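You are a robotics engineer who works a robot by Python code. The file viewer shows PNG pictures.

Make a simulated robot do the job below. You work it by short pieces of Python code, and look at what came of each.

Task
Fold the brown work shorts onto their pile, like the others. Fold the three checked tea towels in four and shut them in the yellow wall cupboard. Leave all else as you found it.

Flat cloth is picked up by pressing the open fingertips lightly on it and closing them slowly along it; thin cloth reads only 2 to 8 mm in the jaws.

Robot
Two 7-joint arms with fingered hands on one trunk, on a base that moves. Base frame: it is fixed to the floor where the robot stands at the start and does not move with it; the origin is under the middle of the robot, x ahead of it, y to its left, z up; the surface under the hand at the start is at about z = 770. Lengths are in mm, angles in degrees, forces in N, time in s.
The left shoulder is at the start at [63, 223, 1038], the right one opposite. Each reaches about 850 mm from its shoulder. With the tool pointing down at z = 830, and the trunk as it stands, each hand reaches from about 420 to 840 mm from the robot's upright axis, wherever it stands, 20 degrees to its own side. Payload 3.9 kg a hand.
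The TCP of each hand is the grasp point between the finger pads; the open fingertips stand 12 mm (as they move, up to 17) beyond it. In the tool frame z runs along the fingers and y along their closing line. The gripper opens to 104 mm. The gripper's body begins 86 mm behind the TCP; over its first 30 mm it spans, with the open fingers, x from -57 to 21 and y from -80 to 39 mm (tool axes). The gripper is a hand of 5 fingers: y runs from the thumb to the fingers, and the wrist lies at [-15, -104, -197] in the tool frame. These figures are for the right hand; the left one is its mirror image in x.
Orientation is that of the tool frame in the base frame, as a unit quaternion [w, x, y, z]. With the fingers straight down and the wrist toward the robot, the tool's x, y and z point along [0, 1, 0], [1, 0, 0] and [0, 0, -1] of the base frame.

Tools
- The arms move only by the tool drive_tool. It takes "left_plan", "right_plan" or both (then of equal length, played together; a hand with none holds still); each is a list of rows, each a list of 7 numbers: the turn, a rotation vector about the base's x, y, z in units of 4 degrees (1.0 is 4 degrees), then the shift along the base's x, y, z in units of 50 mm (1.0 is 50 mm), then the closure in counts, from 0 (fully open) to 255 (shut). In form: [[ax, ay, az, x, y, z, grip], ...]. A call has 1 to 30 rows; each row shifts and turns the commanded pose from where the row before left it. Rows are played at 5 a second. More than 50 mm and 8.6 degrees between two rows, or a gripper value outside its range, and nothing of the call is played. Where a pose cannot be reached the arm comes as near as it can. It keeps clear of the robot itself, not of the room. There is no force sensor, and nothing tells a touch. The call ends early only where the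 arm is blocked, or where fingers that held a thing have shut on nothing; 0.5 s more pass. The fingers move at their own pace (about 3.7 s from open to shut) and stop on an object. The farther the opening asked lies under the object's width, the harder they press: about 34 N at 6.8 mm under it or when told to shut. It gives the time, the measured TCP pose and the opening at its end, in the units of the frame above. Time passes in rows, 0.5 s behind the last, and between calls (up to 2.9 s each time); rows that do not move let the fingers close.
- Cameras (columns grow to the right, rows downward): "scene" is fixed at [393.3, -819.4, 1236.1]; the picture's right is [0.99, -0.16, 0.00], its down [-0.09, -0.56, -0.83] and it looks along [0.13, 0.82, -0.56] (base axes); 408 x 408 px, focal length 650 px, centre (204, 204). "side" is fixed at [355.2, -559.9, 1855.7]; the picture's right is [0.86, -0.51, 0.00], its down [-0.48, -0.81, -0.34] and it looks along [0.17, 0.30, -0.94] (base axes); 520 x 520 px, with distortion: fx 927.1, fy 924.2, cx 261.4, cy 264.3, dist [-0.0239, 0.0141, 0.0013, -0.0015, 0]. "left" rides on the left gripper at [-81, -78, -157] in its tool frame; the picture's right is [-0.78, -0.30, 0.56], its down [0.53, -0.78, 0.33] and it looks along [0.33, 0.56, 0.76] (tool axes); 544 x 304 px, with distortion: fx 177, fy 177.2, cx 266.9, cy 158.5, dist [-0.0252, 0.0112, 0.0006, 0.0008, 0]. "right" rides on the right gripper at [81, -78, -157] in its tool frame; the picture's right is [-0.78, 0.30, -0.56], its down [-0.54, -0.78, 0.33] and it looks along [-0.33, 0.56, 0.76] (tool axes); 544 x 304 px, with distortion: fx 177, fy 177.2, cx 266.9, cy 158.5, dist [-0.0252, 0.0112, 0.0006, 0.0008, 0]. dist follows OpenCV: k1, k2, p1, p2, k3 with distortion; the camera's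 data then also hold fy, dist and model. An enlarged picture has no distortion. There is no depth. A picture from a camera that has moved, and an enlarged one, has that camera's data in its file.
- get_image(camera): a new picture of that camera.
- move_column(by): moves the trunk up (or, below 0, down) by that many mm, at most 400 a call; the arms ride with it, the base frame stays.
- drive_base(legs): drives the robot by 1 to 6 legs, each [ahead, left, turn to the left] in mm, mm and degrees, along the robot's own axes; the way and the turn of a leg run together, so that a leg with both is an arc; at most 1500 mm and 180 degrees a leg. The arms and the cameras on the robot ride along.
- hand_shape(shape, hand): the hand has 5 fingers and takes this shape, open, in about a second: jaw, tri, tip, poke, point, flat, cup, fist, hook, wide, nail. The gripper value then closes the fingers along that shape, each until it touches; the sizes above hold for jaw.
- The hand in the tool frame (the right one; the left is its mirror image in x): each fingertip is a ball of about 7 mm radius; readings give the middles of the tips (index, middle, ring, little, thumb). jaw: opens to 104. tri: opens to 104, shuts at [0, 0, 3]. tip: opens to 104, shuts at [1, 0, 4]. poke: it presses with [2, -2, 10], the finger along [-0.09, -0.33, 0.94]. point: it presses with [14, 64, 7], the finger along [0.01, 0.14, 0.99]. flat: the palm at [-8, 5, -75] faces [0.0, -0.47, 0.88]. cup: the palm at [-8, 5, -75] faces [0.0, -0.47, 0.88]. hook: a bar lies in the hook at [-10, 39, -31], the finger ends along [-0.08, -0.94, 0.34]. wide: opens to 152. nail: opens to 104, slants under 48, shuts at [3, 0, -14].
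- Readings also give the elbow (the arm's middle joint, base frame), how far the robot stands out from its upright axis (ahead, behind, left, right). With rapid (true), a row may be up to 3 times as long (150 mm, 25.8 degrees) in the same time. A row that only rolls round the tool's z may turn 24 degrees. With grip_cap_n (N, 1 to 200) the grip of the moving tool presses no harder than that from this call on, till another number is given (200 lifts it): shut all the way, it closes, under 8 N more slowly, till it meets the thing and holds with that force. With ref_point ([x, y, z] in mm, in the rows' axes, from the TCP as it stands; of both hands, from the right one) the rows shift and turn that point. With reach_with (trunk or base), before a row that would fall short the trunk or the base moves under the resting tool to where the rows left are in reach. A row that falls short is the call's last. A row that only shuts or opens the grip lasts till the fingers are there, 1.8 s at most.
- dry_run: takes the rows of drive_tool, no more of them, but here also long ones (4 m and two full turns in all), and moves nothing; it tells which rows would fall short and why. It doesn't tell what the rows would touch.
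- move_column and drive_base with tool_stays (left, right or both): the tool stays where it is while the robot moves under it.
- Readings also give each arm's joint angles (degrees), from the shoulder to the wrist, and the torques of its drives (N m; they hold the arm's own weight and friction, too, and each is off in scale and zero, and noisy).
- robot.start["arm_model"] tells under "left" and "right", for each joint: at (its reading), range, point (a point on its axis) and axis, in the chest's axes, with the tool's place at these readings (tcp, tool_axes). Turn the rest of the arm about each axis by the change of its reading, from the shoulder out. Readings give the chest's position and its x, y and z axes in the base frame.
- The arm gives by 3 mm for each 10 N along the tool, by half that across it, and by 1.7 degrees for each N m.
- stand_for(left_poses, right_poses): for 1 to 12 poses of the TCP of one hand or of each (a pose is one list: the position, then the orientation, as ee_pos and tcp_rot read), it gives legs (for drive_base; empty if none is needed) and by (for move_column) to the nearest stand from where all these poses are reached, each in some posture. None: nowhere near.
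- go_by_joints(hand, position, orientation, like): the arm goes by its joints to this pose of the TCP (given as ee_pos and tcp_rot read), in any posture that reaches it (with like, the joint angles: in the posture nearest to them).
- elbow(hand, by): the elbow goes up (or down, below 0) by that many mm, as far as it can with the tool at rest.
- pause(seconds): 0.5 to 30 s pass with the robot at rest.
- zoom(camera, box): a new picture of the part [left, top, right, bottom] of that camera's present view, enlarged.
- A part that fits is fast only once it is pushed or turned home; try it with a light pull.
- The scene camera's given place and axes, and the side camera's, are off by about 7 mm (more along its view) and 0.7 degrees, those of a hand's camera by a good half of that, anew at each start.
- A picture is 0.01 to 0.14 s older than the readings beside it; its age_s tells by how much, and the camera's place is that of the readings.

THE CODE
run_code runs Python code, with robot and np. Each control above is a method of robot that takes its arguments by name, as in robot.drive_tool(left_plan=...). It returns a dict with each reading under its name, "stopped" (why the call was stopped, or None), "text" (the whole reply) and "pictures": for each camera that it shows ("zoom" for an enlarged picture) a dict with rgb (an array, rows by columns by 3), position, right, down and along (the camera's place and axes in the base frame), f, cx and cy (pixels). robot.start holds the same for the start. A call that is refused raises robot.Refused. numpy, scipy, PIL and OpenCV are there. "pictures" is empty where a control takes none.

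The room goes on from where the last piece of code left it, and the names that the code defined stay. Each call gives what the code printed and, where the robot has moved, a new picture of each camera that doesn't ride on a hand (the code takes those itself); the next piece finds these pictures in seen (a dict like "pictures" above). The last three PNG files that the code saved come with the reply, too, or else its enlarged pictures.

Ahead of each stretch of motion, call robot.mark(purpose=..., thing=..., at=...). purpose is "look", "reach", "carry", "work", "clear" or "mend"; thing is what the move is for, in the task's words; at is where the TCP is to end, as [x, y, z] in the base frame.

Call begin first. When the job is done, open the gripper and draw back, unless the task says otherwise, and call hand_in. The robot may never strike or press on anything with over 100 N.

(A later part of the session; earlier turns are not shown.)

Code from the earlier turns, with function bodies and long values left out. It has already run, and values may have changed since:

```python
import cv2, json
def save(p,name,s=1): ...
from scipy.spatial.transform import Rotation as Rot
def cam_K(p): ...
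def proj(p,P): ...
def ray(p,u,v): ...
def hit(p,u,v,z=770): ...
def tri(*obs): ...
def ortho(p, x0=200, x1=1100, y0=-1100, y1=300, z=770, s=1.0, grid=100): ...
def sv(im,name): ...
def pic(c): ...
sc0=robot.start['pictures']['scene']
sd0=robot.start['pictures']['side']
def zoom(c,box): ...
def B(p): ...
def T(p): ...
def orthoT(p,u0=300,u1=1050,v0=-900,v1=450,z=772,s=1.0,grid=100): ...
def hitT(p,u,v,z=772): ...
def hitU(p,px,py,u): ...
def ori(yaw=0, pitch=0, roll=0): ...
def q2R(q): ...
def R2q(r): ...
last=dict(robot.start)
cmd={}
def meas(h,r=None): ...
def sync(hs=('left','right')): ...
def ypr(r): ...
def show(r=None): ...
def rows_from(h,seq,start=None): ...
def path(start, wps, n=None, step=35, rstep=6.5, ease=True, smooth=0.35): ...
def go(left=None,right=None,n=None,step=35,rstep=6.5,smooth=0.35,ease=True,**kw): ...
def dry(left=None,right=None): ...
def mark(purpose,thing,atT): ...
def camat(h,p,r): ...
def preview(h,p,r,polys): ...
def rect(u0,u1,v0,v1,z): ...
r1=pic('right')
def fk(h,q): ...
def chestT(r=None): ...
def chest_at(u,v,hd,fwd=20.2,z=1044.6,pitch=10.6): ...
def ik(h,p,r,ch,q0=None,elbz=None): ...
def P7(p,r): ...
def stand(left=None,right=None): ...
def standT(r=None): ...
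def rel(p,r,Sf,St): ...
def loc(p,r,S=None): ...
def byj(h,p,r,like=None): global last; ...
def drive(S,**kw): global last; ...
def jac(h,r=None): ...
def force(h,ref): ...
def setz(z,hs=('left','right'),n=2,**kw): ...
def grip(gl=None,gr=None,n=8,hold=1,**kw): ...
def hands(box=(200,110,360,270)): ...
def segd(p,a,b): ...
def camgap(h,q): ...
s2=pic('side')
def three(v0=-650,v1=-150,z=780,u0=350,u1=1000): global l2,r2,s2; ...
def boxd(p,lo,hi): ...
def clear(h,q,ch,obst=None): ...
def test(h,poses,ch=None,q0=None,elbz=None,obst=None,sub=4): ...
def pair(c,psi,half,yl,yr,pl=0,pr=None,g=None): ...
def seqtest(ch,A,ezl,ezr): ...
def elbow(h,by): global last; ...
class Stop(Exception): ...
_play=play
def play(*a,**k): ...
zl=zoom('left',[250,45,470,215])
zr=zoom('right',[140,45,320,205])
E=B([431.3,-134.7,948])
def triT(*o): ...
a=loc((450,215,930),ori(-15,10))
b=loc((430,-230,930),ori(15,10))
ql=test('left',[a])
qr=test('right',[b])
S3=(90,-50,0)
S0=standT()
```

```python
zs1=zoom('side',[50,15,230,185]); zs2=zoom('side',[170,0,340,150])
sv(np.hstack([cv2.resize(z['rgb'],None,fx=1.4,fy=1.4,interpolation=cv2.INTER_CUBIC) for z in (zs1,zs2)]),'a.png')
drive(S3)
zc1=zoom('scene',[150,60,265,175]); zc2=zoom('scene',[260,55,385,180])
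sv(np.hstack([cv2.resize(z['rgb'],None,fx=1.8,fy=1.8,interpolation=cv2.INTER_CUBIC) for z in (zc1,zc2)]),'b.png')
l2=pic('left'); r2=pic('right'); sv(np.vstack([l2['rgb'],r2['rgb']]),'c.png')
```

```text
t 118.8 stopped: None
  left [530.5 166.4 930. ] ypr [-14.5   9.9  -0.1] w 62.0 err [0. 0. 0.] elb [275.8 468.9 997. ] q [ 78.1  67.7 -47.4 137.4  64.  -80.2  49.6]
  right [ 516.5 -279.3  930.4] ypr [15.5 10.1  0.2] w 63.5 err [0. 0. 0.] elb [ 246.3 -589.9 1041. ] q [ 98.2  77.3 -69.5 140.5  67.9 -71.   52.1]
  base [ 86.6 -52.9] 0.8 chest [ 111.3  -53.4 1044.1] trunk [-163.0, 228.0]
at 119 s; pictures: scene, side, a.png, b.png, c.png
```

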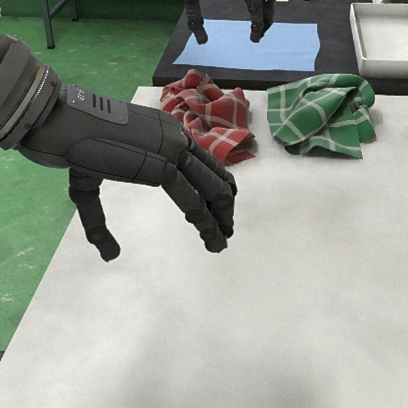

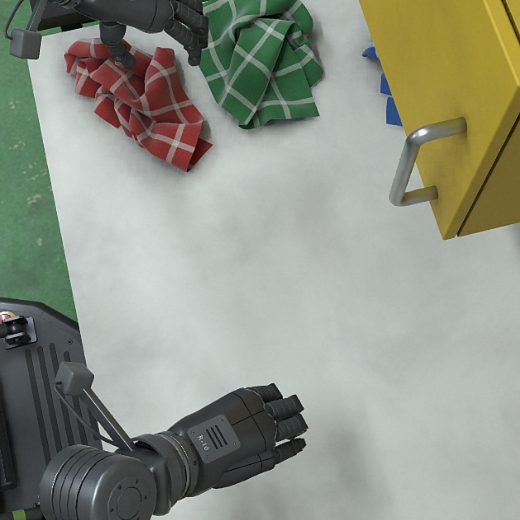

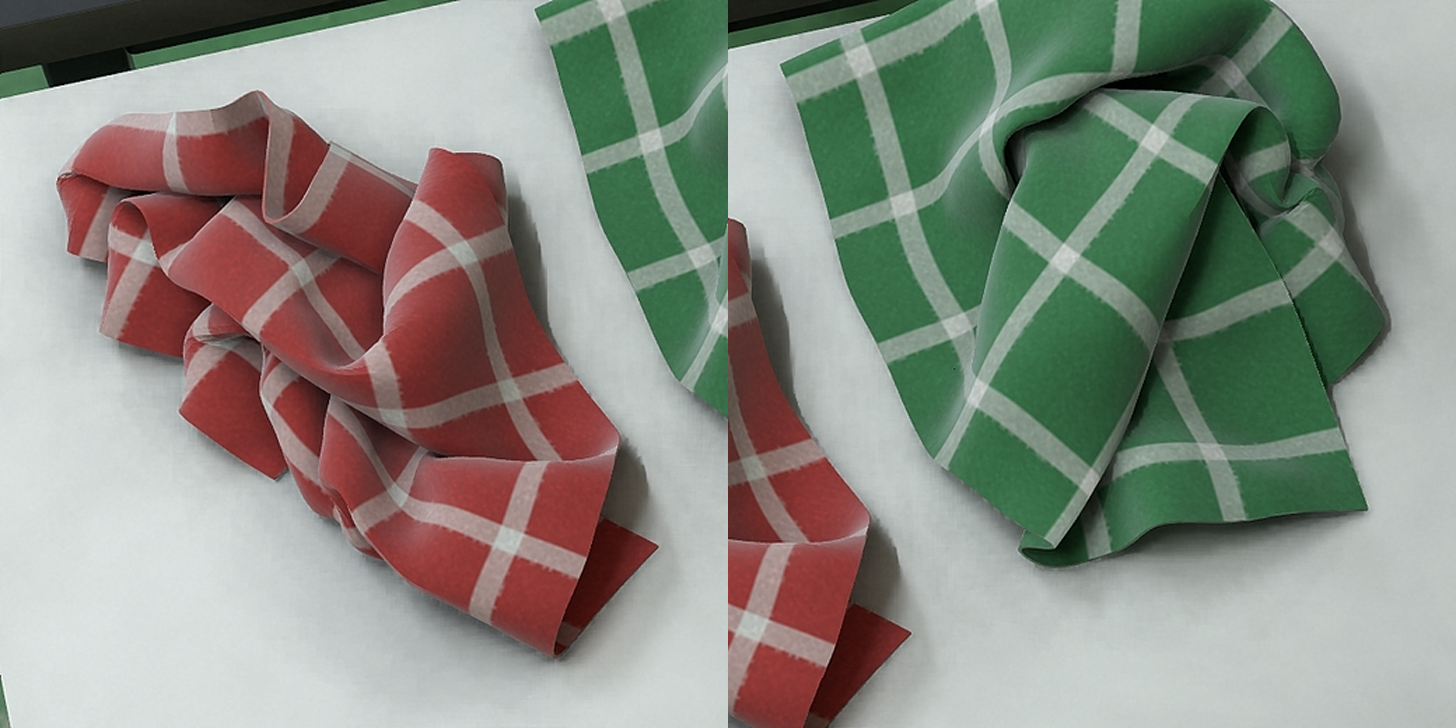

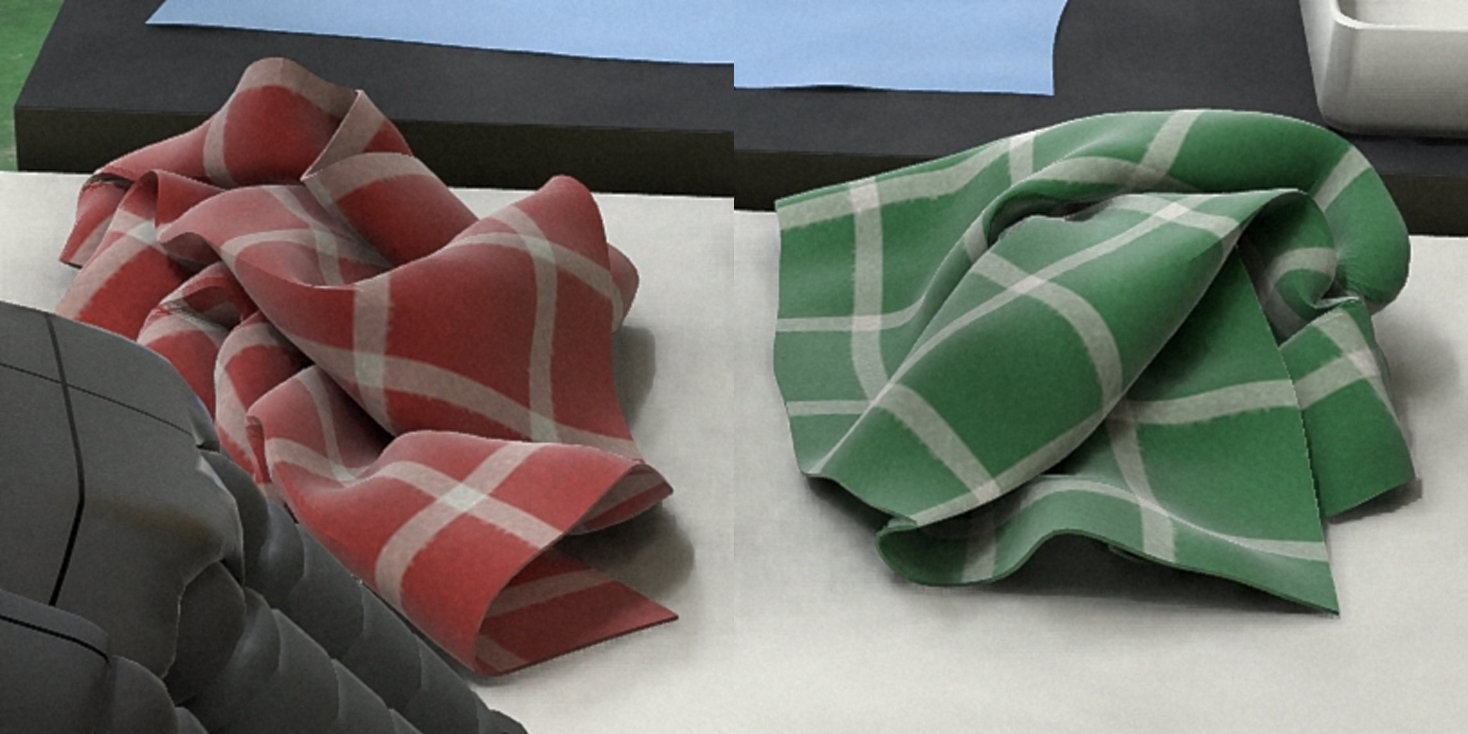

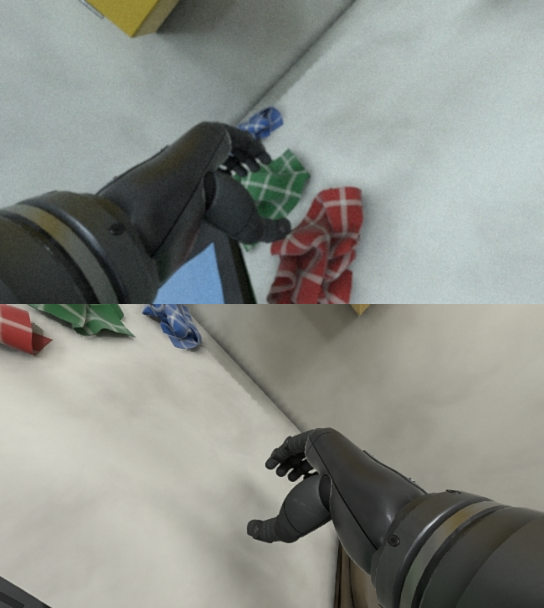

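```python
zl=zoom('left',[230,150,400,304]); save(zl,'a.png',2)
def Z(z,x,y,s,off=0): return (z,(x-off)/s,y/s)
print('red C',triT(Z(zs1,658,546,1.4),Z(zc1,678,618,1.8)))
print('red fold',triT(Z(zs1,555,655,1.4),Z(zc1,478,672,1.8)))
print('red fold2',triT(Z(zs1,617,440,1.4),Z(zc1,673,490,1.8)))
print('red top',triT(Z(zs1,260,92,1.4),Z(zc1,270,58,1.8)))
print('red l',triT(Z(zs1,68,252,1.4),Z(zc1,61,261,1.8)))
print('green A',triT(Z(zs2,780,65,1.4,728),Z(zc2,776,200,1.8,734)))
print('green B',triT(Z(zs2,1367,511,1.4,728),Z(zc2,1338,612,1.8,734)))
print('green x1',triT(Z(zs2,903,203,1.4,728),Z(zc2,868,322,1.8,734)),'x0',triT(Z(zs2,858,52,1.4,728),Z(zc2,864,192,1.8,734)))
print('green x2',triT(Z(zs2,1063,260,1.4,728),Z(zc2,1018,287,1.8,734)),'x3',triT(Z(zs2,1153,143,1.4,728),Z(zc2,1170,210,1.8,734)))
```

```text
red C (array([579.7, 123.1, 773. ]), [3.8, 3.8])
red fold (array([538.3,  92.9, 774. ]), [3.5, 3.5])
red fold2 (array([575.4, 156.6, 786.7]), [4.6, 4.6])
red top (array([479.1, 276.2, 837.9]), [6.8, 6.8])
red l (array([414.5, 275.5, 778.8]), [3.5, 3.5])
green A (array([585.9, 323.5, 787.2]), [4.5, 4.5])
green B (array([726.5, 125.9, 777.6]), [5.0, 5.0])
green x1 (array([613.3, 270.5, 776.6]), [4.6, 4.6]) x0 (array([610.4, 317.4, 793.6]), [4.4, 4.4])
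green x2 (array([650.4, 211.8, 817. ]), [3.4, 3.4]) x3 (array([686.9, 238.3, 827.9]), [4.7, 4.7])
at 119 s; pictures: a.png
```

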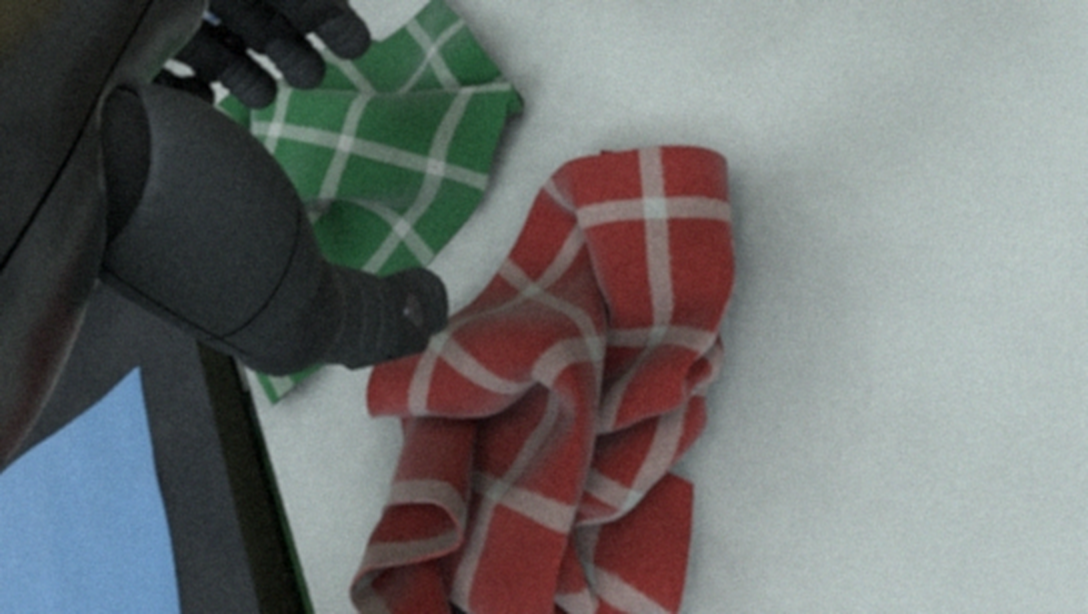

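```python
print('loop top',triT(Z(zs1,460,152,1.4),Z(zc1,562,178,1.8)))
print('cross',triT(Z(zs1,462,252,1.4),Z(zc1,540,245,1.8)))
print('cross2',triT(Z(zs1,510,390,1.4),Z(zc1,541,420,1.8)))
print('cross l',triT(Z(zs1,462,252,1.4),Z(zl,440,342,2)),triT(Z(zs1,510,390,1.4),Z(zl,532,292,2)),triT(Z(zs1,510,541,1.4),Z(zl,654,208,2),Z(zc1,465,497,1.8)))
sv(np.hstack([orthoT(zs1,380,640,60,340,z=z,s=2.5,grid=50) for z in (815,)]+[orthoT(zl,380,640,60,340,z=815,s=2.5,grid=50)]),'a.png')
```

```text
loop top (array([545. , 253.5, 818.5]), [1.4, 1.4])
cross (array([540.1, 218.7, 816.4]), [3.9, 3.9])
cross2 (array([544.6, 181.1, 790. ]), [3.3, 3.3])
cross l (array([535.7, 218.6, 812.3]), [1.8, 1.8]) (array([540.4, 182.7, 783. ]), [2.0, 2.0]) (array([530.3, 121.5, 799.5]), [1.4, 4.7, 5.7])
at 119 s; pictures: a.png
```

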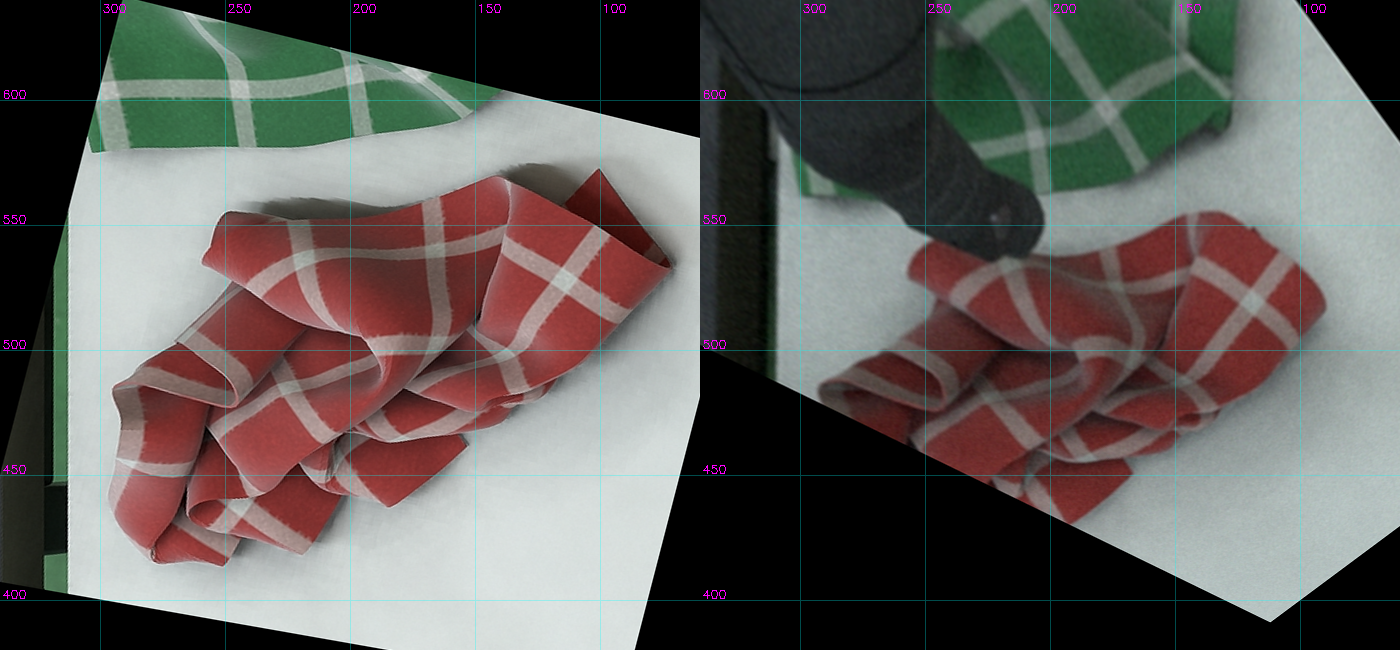

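```python
wL=[((538,225,870),ori(-25,0),140),((538,238,808),ori(-25,0),140)]
test('left',wL+[((535,215,950),ori(-20,15)),((520,20,1150),ori(-10,45))])
mark('reach','red tea towel',(538,238,808))
go(left=wL,n=7)
grip(255,None,n=7,hold=1,grip_cap_n=12)
hands()
```

```text
l [538. 225. 870.] e 0.0 q [ 71.  75. -50. 126.  76. -69.  23.] elb [236. 486. 998.] cam 107 cup/table [180 143]
   l [538. 238. 808.] e 0.0 q [ 63.  78. -55. 125.  70. -58.  22.] elb [217. 490. 993.] cam 107 cup/table [197  81]
   l [535. 215. 950.] e 0.0 q [ 74.  82. -44. 134.  74. -62.  35.] elb [ 203.  495. 1022.] cam 107 cup/table [187 115]
   l [ 520.   20. 1150.] e 2.2 q [ 106.   27.  -47.  138.   39. -113.   67.] elb [ 442.  310. 1080.] cam 107 cup/table [189 126]
t 120.7 stopped: None
  left [537.8 238.4 808. ] ypr [-25.    0.1  -0. ] w 46.5 err [-0.2  0.4  0. ] elb [214.8 488.7 995. ] q [ 61.3  78.3 -53.2 124.8  70.  -57.5  21.6]
  right [ 516.2 -279.   930.7] ypr [15.5 10.1  0.2] w 63.5 err [-0.3  0.3  0.3] elb [ 245.3 -590.1 1041. ] q [ 98.2  77.4 -69.5 140.5  67.9 -71.   52.1]
  base [ 86.6 -52.9] 0.7 chest [ 111.   -52.9 1044.1] trunk [-163.0, 228.0]
t 123.7 stopped: None
  left [537.5 238.  807.8] ypr [-25.    0.1  -0. ] w 13.2 err [-0.5 -0.  -0.2] elb [214.8 488.7 995. ] q [ 61.2  78.3 -53.2 124.9  69.9 -57.5  21.8]
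  right [ 516.2 -279.   930.7] ypr [15.5 10.1  0.2] w 63.5 err [-0.3  0.3  0.3] elb [ 245.3 -590.1 1041. ] q [ 98.2  77.4 -69.5 140.5  67.9 -71.   52.1]
  base [ 86.6 -52.9] 0.7 chest [ 111.   -53.  1044.1] trunk [-163.0, 228.0]
at 124 s; pictures: scene, side, h.png
```

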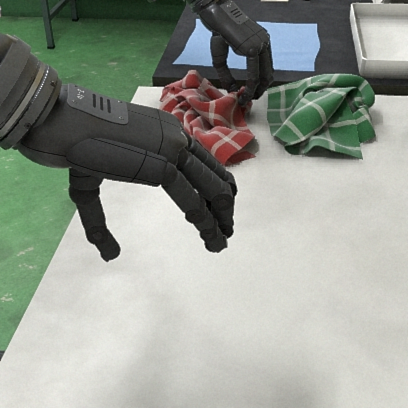

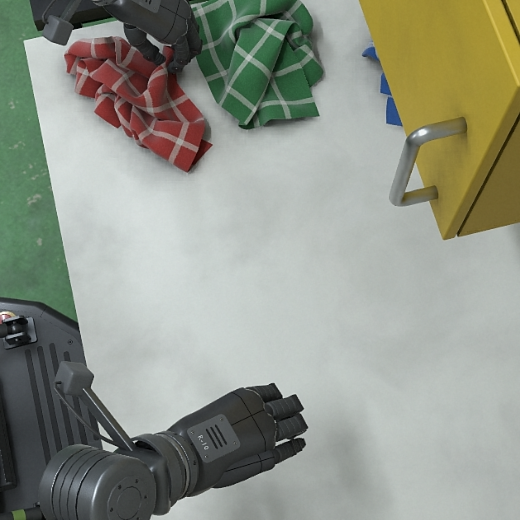

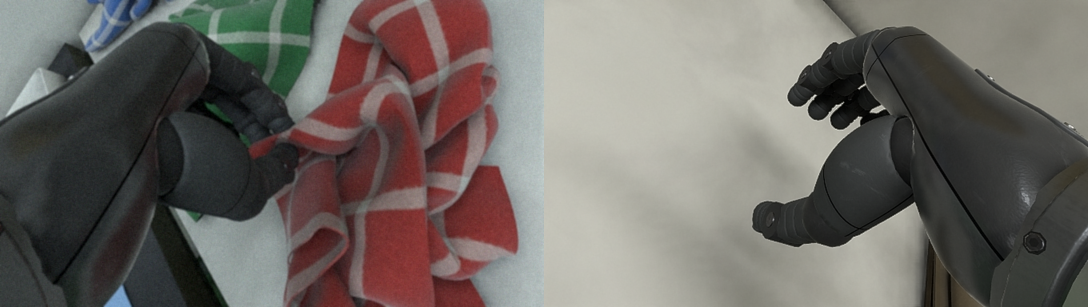

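```python
def hs(h,az,tilt=0):  # handshake pose; tool z at azimuth az, tilted down by tilt
    return Rot.from_euler('z',az,degrees=True)*Rot.from_euler('y',tilt,degrees=True)*ori(0,90,90 if h=='right' else -90)
wL=[((530,225,900),ori(-25,10),None),((515,140,1080),ori(-35,30),None),((520,-30,1210),ori(-50,50),None)]
wR=[((440,-300,950),hs('right',50,15),100)]
test('left',wL); test('right',wR)
mark('work','red tea towel: spread it',(520,-30,1210))
go(left=wL,right=wR)
def views():
    global l2,r2,s2,c2
    l2=pic('left'); r2=pic('right'); s2=pic('side'); c2=pic('scene'); save(l2,'a.png',2); save(r2,'b.png',2)
views()
```

```text
l [530. 225. 900.] e 0.0 q [ 67.  84. -46. 132.  76. -57.  25.] elb [ 192.  497. 1021.] cam 107 cup/table [199 103]
   l [ 515.  140. 1080.] e 0.0 q [ 87.  72. -34. 133.  86. -64.  30.] elb [ 255.  482. 1026.] cam 107 cup/table [190 211]
   l [ 520.  -30. 1210.] e 0.0 q [102.  40. -40. 124.  68. -60.  41.] elb [ 404.  375. 1058.] cam 107 cup/table [198 185]
   r [ 440. -300.  950.] e 60.4 q [ 112.  123. -119.  142.  -16.    5.  170.] elb [  -2. -560.  997.] cam 107 cup/table [234 112]
t 125.6 stopped: None
  left [526.9 212.5 926.3] ypr [-26.3  13.   -0.3] w 7.2 err [   6.9  242.5 -283.7] elb [ 189.9  496.1 1025. ] q [ 68.3  84.4 -42.9 133.   78.8 -56.3  25.2]
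  right [ 504.4 -283.1  935. ] ypr [ 8.9 14.2 13.5] w 63.5 err [ 64.4  16.9 -15. ] elb [ 191.3 -601.5 1041. ] q [ 94.6  87.2 -68.8 143.8  67.  -59.1  63.1]
  base [ 86.6 -52.9] 0.7 chest [ 110.5  -53.  1044.1] trunk [-163.0, 228.0]
at 126 s; pictures: scene, side, a.png, b.png
```

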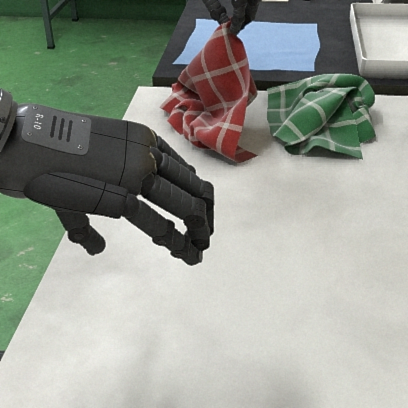

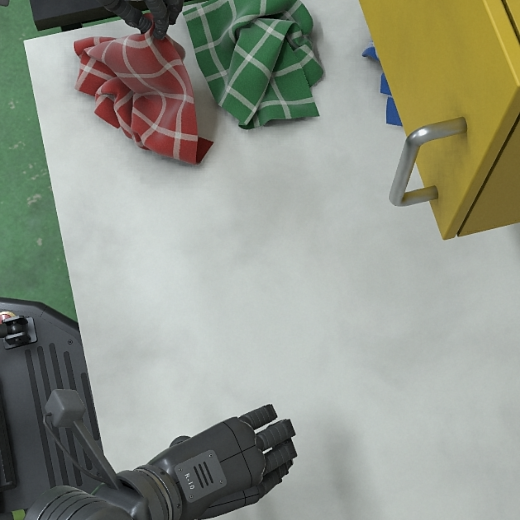

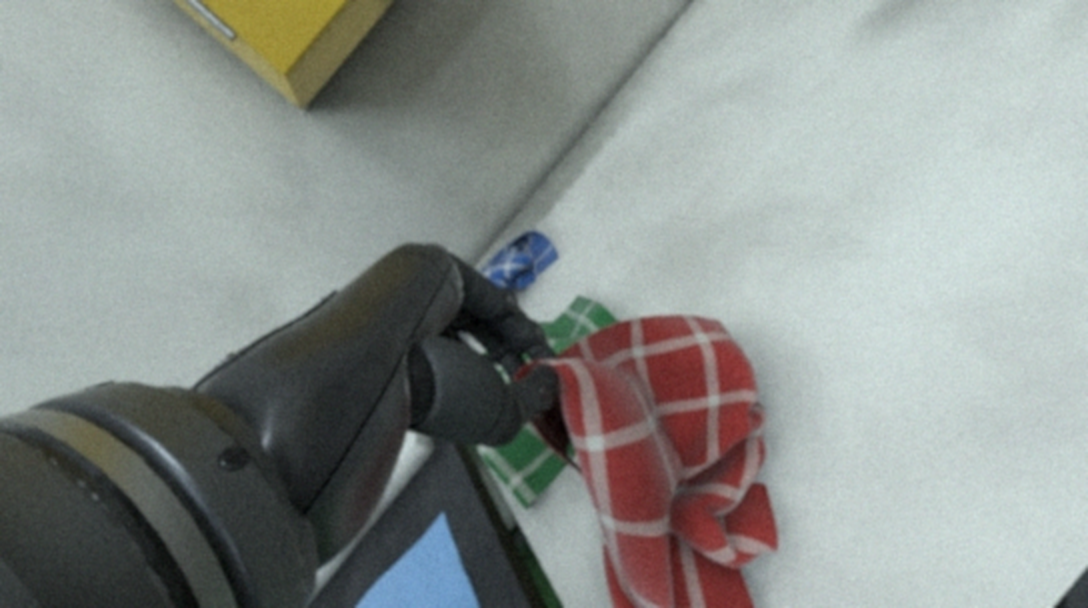

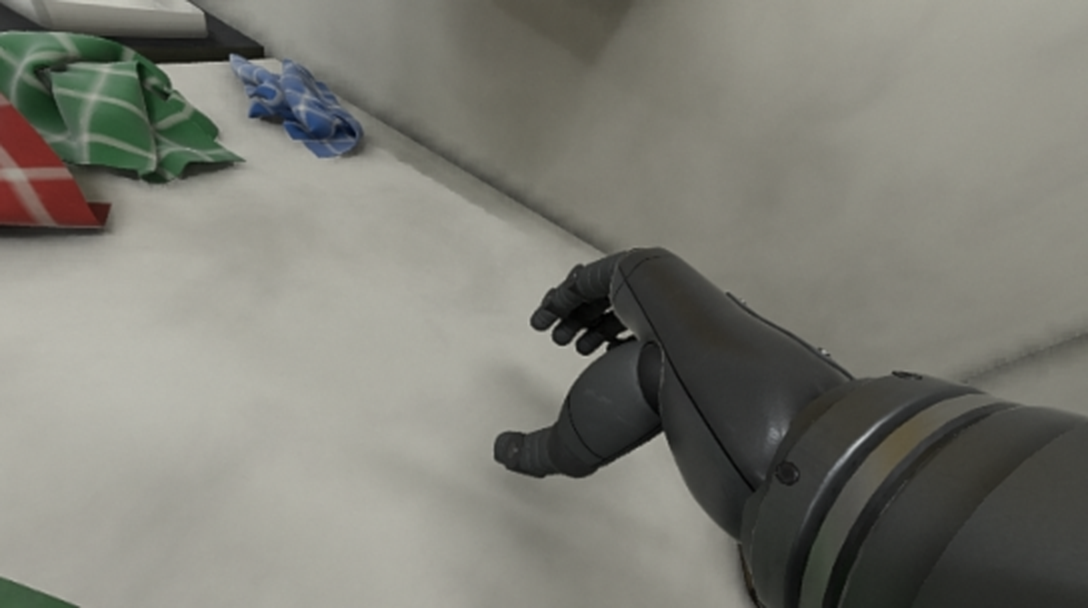

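```python
print(last['text'][-500:])
sync()
def play(left=None,right=None,quiet=False,check=True,**kw):
    global last
    n=max(len(left or []),len(right or []))
    seqs={h:(list(s)+[s[-1]]*(n-len(s))) for h,s in (('left',left),('right',right)) if s}
    k=int(np.ceil(n/30)); m=int(np.ceil(n/k))
    if check and 'reach_with' not in kw:
        idx=list(range(n)) if n<=30 else sorted(set(np.linspace(0,n-1,30).round().astype(int)))
        t=robot.dry_run(**{h+'_plan':rows_from(h,[s[i] for i in idx]) for h,s in seqs.items()})['text']
        if not t.startswith('every'): print('DRY:',t); raise Stop()
    for i in range(0,n,m):
        a={h+'_plan':rows_from(h,s[i:i+m]) for h,s in seqs.items()}
        last=robot.drive_tool(**a,**kw)
        for h,s in seqs.items(): e=s[i:i+m][-1]; cmd[h]=(np.asarray(e[0],float),e[1],e[2])
        bad=max(np.linalg.norm(meas(h)[0]-cmd[h][0]) for h in seqs)>12
        if last['stopped'] or bad:
            print('STOPPED',last['stopped'],last['text'].split('\n')[-1]); show(); sync(tuple(seqs)); raise Stop()
    if not quiet: show()
    return True
for S in [(-20,-50,0)]:
    ch=chest_at(*S)
    pl=rel(*cmd['left'][:2],standT(),S); pr=rel(*cmd['right'][:2],standT(),S); print(pl[0],pr[0])
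    test('left',[((520,-30,1210),ori(-45,50))],ch)
    test('right',[((500,-250,950),hs('right',50,20)),((520,-80,950),hs('right',60,10)),((520,-80,900),hs('right',90,10)),((520,-80,1000),hs('right',20,10))],ch)
```

```text
hed as far as the arm can: row 5 (row 5: joint 4 at its end (1 is at the shoulder); short by 7.0 mm and 5.0 degrees)
left joints allow a turn about the tool's z of: [200.0, -130.0]
right joints allow a turn about the tool's z of: [0.0, -230.0]
trunk travel left (down, up): [-163.0, 228.0]
robot x, y, heading: [68.5, -74.8, -15.4]
stands out: [490.0, 430.0, 620.0, 620.0]
chest position: [91.5, -81.6, 1044.1]
chest axes: [[0.9472, -0.262, -0.1848], [0.2666, 0.9638, 0.0], [0.1781, -0.0493, 0.9828]]
[423.6 209.9 926.3] [ 395.  -285.3  935. ]
   l [ 520.  -30. 1210.] e 0.0 q [ 99.  34. -44. 108.  62. -56.  30.] elb [ 319.  345. 1046.] cam 107 cup/table [204 202]
   r [ 500. -250.  950.] e 0.0 q [ 74.  75. -70. 137.  13. -52. 153.] elb [ 133. -583. 1000.] cam 107 cup/table [277 143]
   r [520. -80. 950.] e 0.0 q [ 72.  45. -72. 129.  -3. -59. 158.] elb [ 257. -489.  925.] cam 107 cup/table [218  81]
   r [520. -80. 900.] e 0.0 q [ 78.  53. -83. 110.   4.  -5. 154.] elb [ 238. -519.  958.] cam 107 cup/table [215  76]
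   r [ 520.  -80. 1000.] e 0.0 q [  63.    8.  -60.  122.  -32. -113.  138.] elb [ 304. -299.  848.] cam 107 cup/table [219   4]
at 126 s; pictures: none, as the robot has not moved
```

```python
wL=[((540,150,1080),ori(-33,30),None),((610,-30,1215),ori(-45,50),None)]
wR=[((590,-270,960),hs('right',50,20),100)]
test('left',wL); test('right',wR)
go(left=wL,right=wR)
drive((-20,-50,0))
views()
```

```text
l [ 540.  150. 1080.] e 0.0 q [ 86.  70. -35. 129.  83. -65.  28.] elb [ 266.  478. 1021.] cam 107 cup/table [180 229]
   l [ 610.  -30. 1215.] e 0.0 q [100.  34. -43. 110.  63. -58.  33.] elb [ 424.  348. 1050.] cam 107 cup/table [114 179]
   r [ 590. -270.  960.] e 1.8 q [ 74.  83. -68. 141.  15. -49. 154.] elb [ 212. -596. 1018.] cam 107 cup/table [221 153]
t 130.3 stopped: None
  left [ 611.6  -29.6 1214.5] ypr [-44.7  50.1   0.1] w 5.2 err [ 1.6  0.4 -0.5] elb [ 422.8  348.9 1051. ] q [100.4  34.7 -43.1 110.8  62.7 -57.7  32.7]
  right [ 589.9 -269.4  959.4] ypr [-39.8  -0.1  69.7] w 63.8 err [-0.1  0.6 -0.6] elb [ 215.2 -597.8 1020. ] q [ 79.5  82.6 -73.4 141.6  15.5 -49.5 154.2]
  base [ 86.6 -52.9] 0.7 chest [ 112.   -54.  1043.8] trunk [-163.0, 228.0]
t 132.2 stopped: None
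  left [ 507.2  -31.4 1214. ] ypr [-45.8  49.9   0.1] w 5.2 err [0. 0. 0.] elb [ 320.9  348.7 1050. ] q [100.4  34.7 -43.  110.5  63.4 -57.5  32. ]
  right [ 482.9 -271.2  958.6] ypr [-40.6  -0.2  69.7] w 63.8 err [0. 0. 0.] elb [ 104.2 -595.5 1020. ] q [ 79.4  82.5 -73.5 141.5  15.4 -49.5 154.2]
  base [-17.5 -51.1] 0.0 chest [   6.8  -50.8 1043.7] trunk [-163.0, 228.0]
at 133 s; pictures: scene, side, a.png, b.png
```

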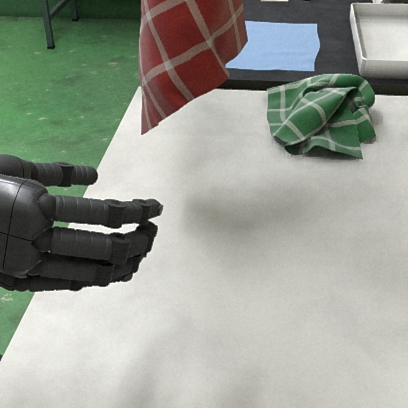

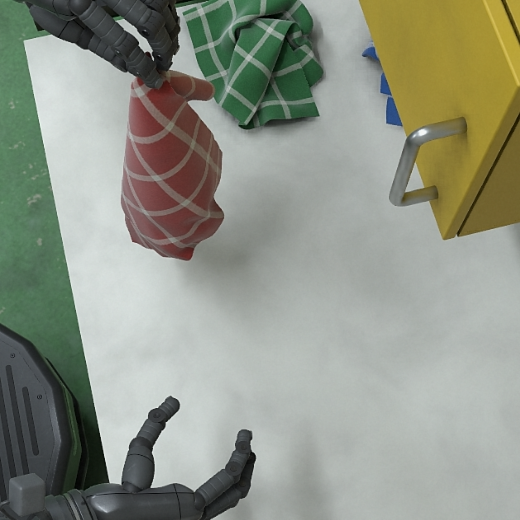

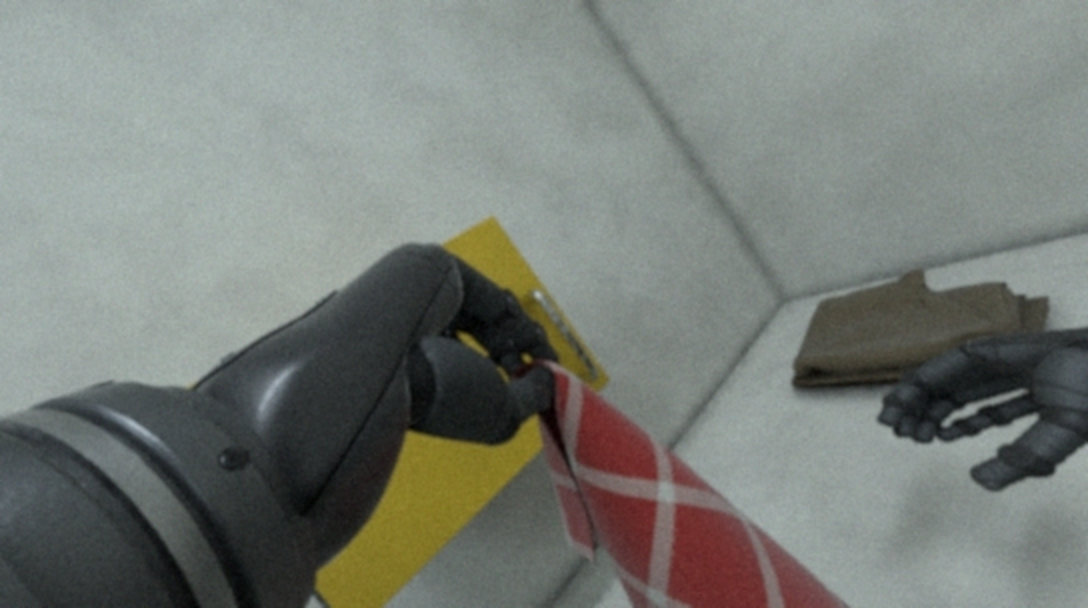

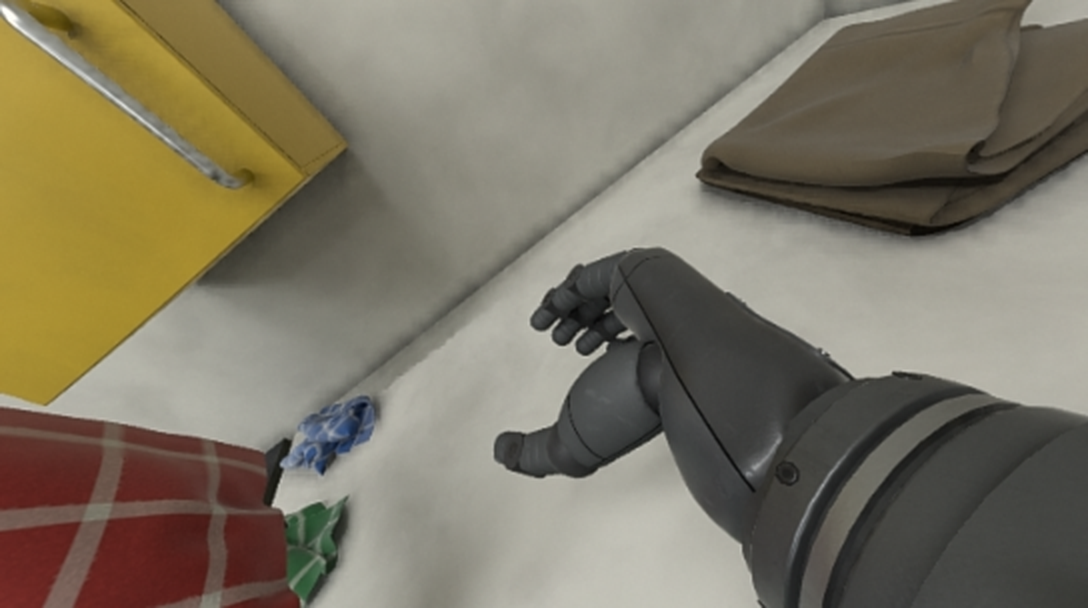

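```python
def zz(c,box,name,s=2):
    z=zoom(c,box); save(z,name,s); return z
zc=zz('scene',[120,0,270,150],'a.png'); zs=zz('side',[75,60,285,270],'b.png'); zl=zz('left',[230,150,440,304],'c.png')
def epi(p,x,y,q,zs=(820,860,900,940,980,1020,1060,1100),s=2):
    print([(z,*np.round(proj(q,hit(p,x/s,y/s,z))[0]*s).astype(int).tolist(),*np.round(hitT(p,x/s,y/s,z)[:2]).astype(int).tolist()) for z in zs])
epi(c2,142*2,134*2,zs)
```

```text
[(820, 136, 591, 429, 86), (860, 239, 774, 446, 12), (900, 354, 980, 463, -61), (940, 483, 1211, 480, -135), (980, 630, 1473, 497, -208), (1020, 798, 1774, 514, -282), (1060, 992, 2121, 531, -355), (1100, 1218, 2526, 548, -428)]
at 137 s; pictures: a.png, b.png, c.png
```

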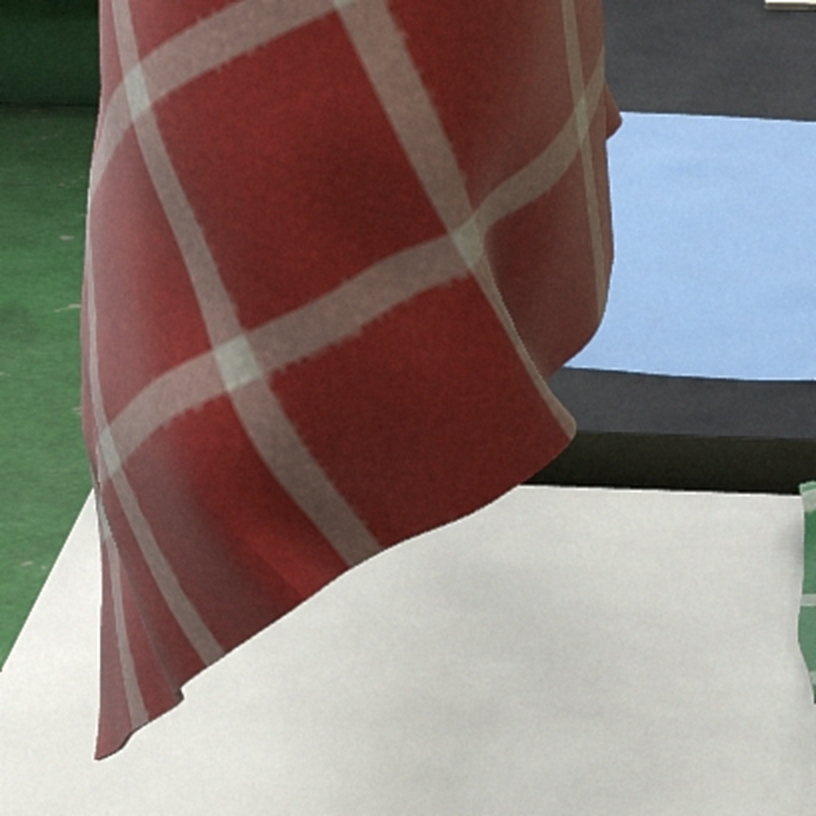

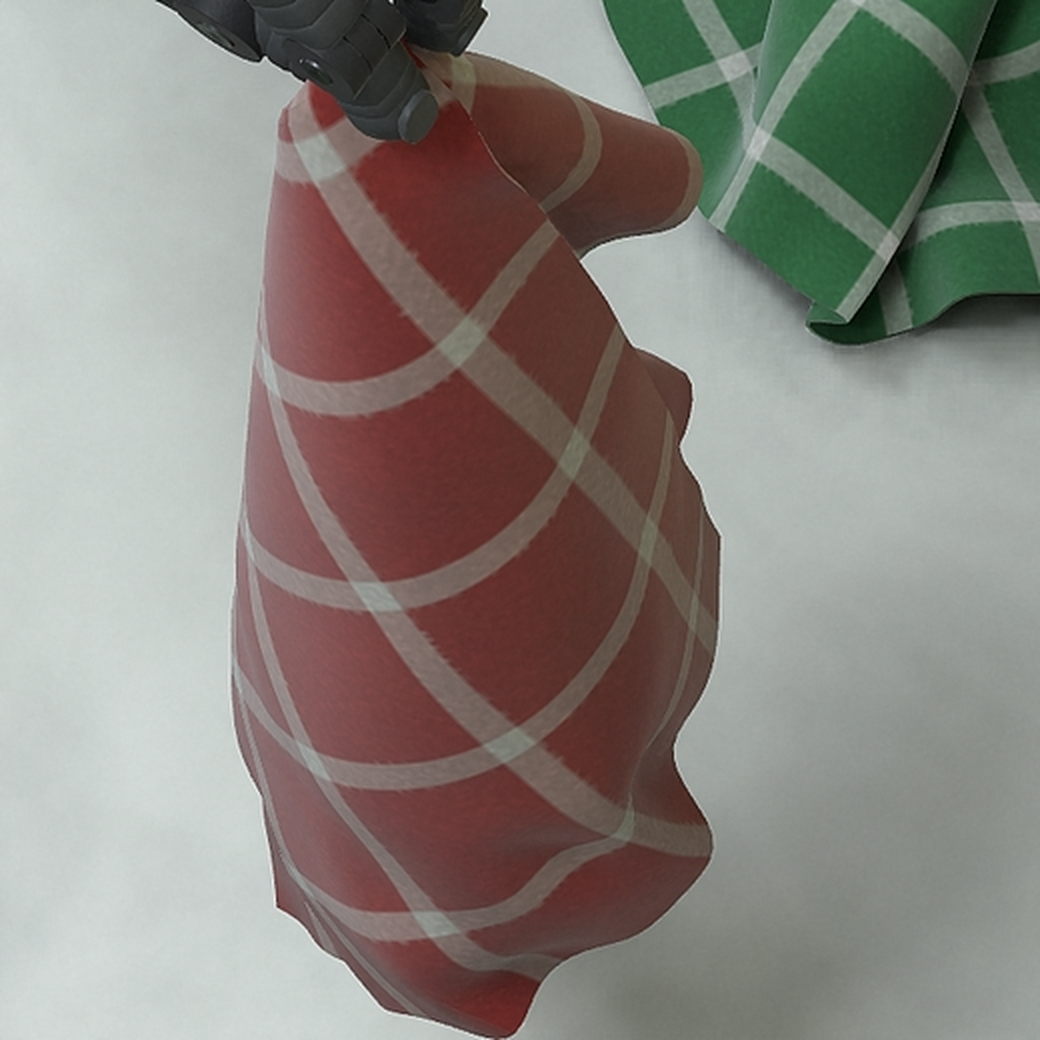

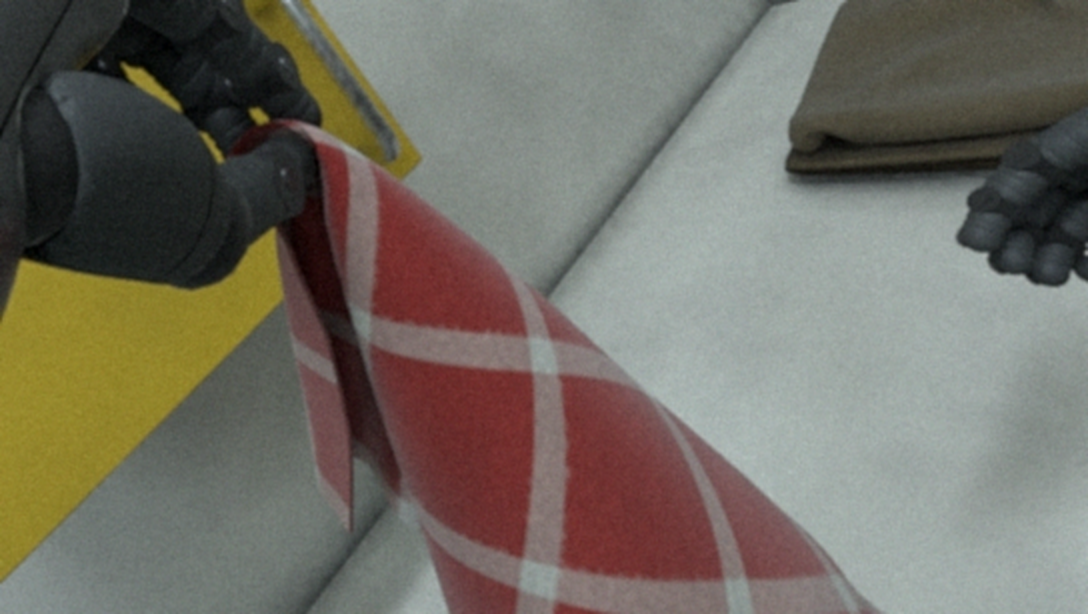

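```python
print(triT((zc,49,379.5),(zs,138.5,453.5)), triT((zc,183/2,695/2),(zs,395/2,1012/2)),triT((zc,576/2,432/2),(zs,510/2,1038/2)))
wR=[((455,-135,902),hs('right',92,10),100)]
test('right',wR+[((457,-45,900),hs('right',92,10))])
mark('reach','corner of the red tea towel',(457,-45,900))
go(right=wR)
zr=zz('right',[60,80,330,304],'a.png'); zc=zz('scene',[100,60,240,200],'b.png'); zs=zz('side',[70,170,230,330],'c.png',1.5)
```

```text
(array([449.7, -29. , 874.7]), [0.9, 0.9]) (array([475. , -75.8, 915.4]), [4.3, 4.3]) (array([ 525.9, -112.8,  988.3]), [31.9, 31.9])
   r [ 455. -135.  902.] e 0.0 q [ 70.  68. -78. 122.   2.  -0. 153.] elb [ 169. -568.  969.] cam 107 cup/table [267  78]
   r [457. -45. 900.] e 0.0 q [ 72.  53. -80. 123.   1. -16. 152.] elb [ 234. -521.  937.] cam 107 cup/table [257  76]
t 138.8 stopped: None
  left [ 506.2  -31.4 1214.5] ypr [-45.7  50.    0.1] w 5.2 err [-1.   0.   0.5] elb [ 320.9  348.7 1051. ] q [100.4  34.7 -42.9 110.6  63.4 -57.5  32.1]
  right [ 454.3 -135.   902.2] ypr [ 3.   0.8 79.9] w 63.8 err [-0.7 -0.   0.2] elb [ 169.5 -569.3  970. ] q [ 70.9  67.9 -78.7 122.8   5.   -0.4 150.5]
  base [-17.5 -51.1] 0.0 chest [   6.6  -50.7 1043.8] trunk [-163.0, 228.0]
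at 139 s; pictures: scene, side, a.png, b.png, c.png
```

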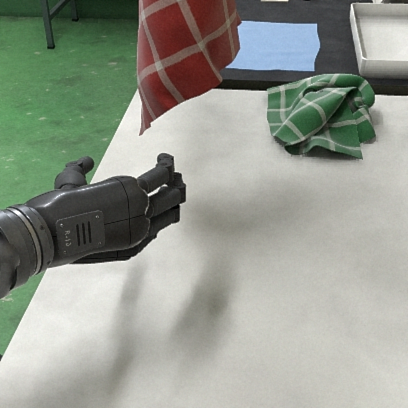

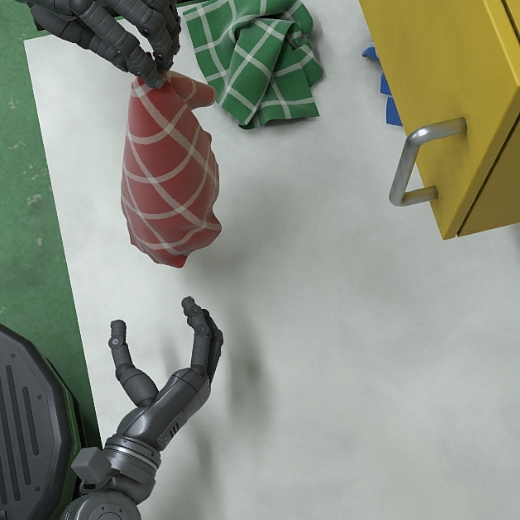

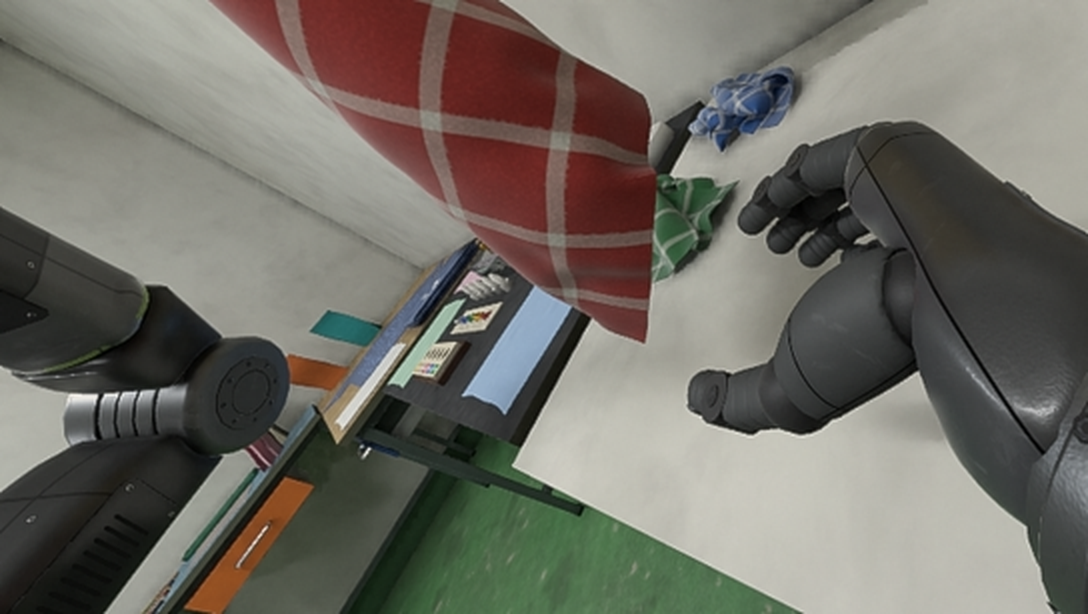

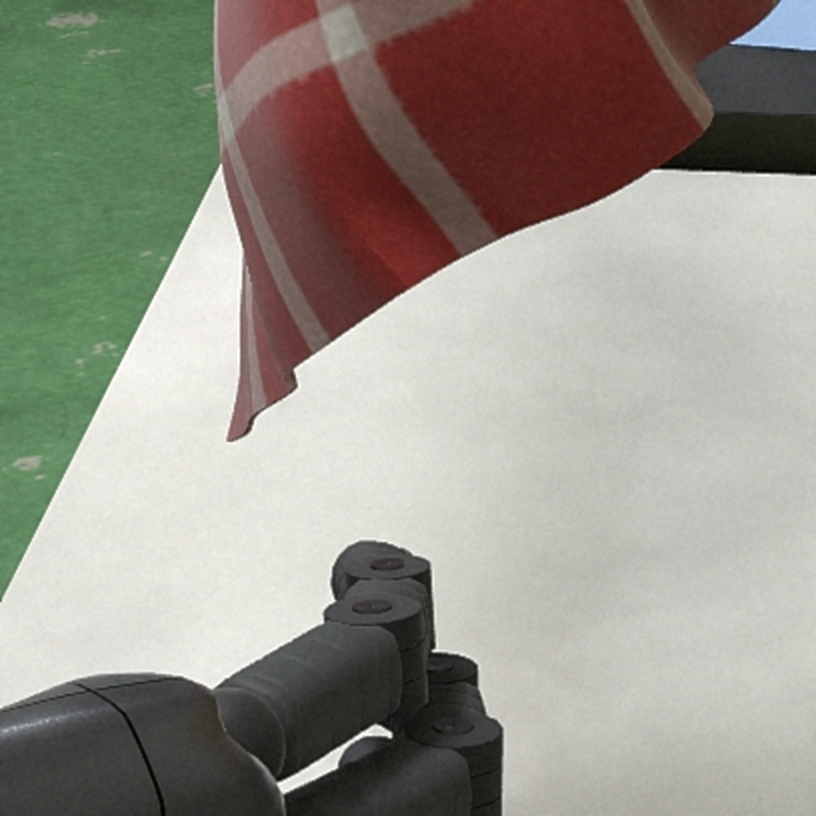

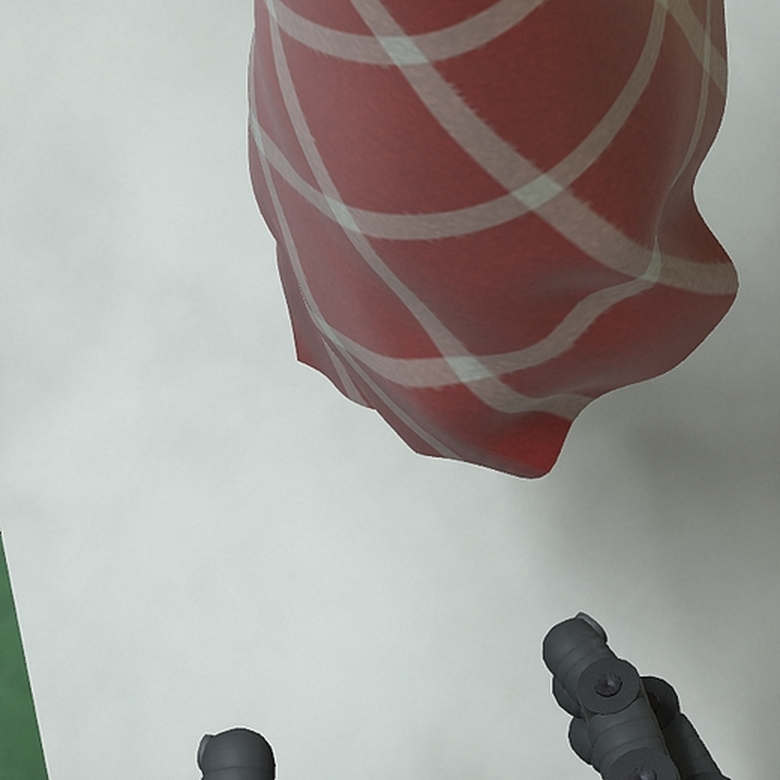

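```python
D,e=triT((zr,644/2,342/2),(zc,228/2,441/2),(zs,298/1.5,360/1.5)); print(D,e, triT((zr,644/2,342/2),(zs,298/1.5,360/1.5)))
print('stripe end',triT((zr,648/2,305/2),(zc,257/2,413/2),(zs,357/1.5,402/1.5)),'cross',triT((zr,570/2,295/2),(zs,322/1.5,325/1.5)))
def tips(h):
    p,r=meas(h); return p+r.apply(np.array(last[h+'_fingertips']))
print(tips('right')[[0,4]], triT((zs,238/1.5,762/1.5),(zr,707/2,392/2)))
```

```text
[451.1 -32.1 880.1] [1.2, 2.2, 1.8] (array([450.3, -32.7, 879.5]), [1.0, 1.0])
stripe end (array([462.6, -53.4, 898.5]), [1.1, 1.6, 1.4]) cross (array([453.8, -45.6, 932.8]), [5.3, 5.3])
[[ 492.  -127.8  907.8]
 [ 415.3 -134.   901. ]] (array([ 419. , -131.1,  899.4]), [0.9, 0.9])
at 139 s; pictures: none, as the robot has not moved
```

```python
go(right=[((454,-85,893),hs('right',92,8),120),((454,-41,897),hs('right',92,8),140)],n=5,quiet=True)
grip(None,255,n=6,hold=2,grip_cap_n=12)
print(last['right_fingertips'])
zr=zz('right',[170,90,350,260],'a.png'); zc=zz('scene',[100,60,240,200],'b.png')
```

```text
t 146.3 stopped: None
  left [ 506.4  -30.8 1214.4] ypr [-45.8  50.    0. ] w 5.2 err [-0.8  0.6  0.4] elb [ 320.9  348.7 1050. ] q [100.4  34.7 -42.9 110.6  63.4 -57.5  32.1]
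  right [453.2 -41.5 897.2] ypr [ 1.1 -1.  81.8] w 0.0 err [-0.8 -0.5  0.2] elb [ 226.4 -517.5  916. ] q [ 65.6  51.5 -74.5 123.1   4.5 -15.4 146.7]
  base [-17.5 -51.1] 0.0 chest [   6.9  -50.3 1043.8] trunk [-163.0, 228.0]
[[7.7, 4.7, 4.7], [-10.9, 3.6, 5.2], [-27.1, -0.7, -0.2], [-42.6, 0.4, -11.7], [-0.8, -4.6, 3.7]]
at 147 s; pictures: scene, side, a.png, b.png
```

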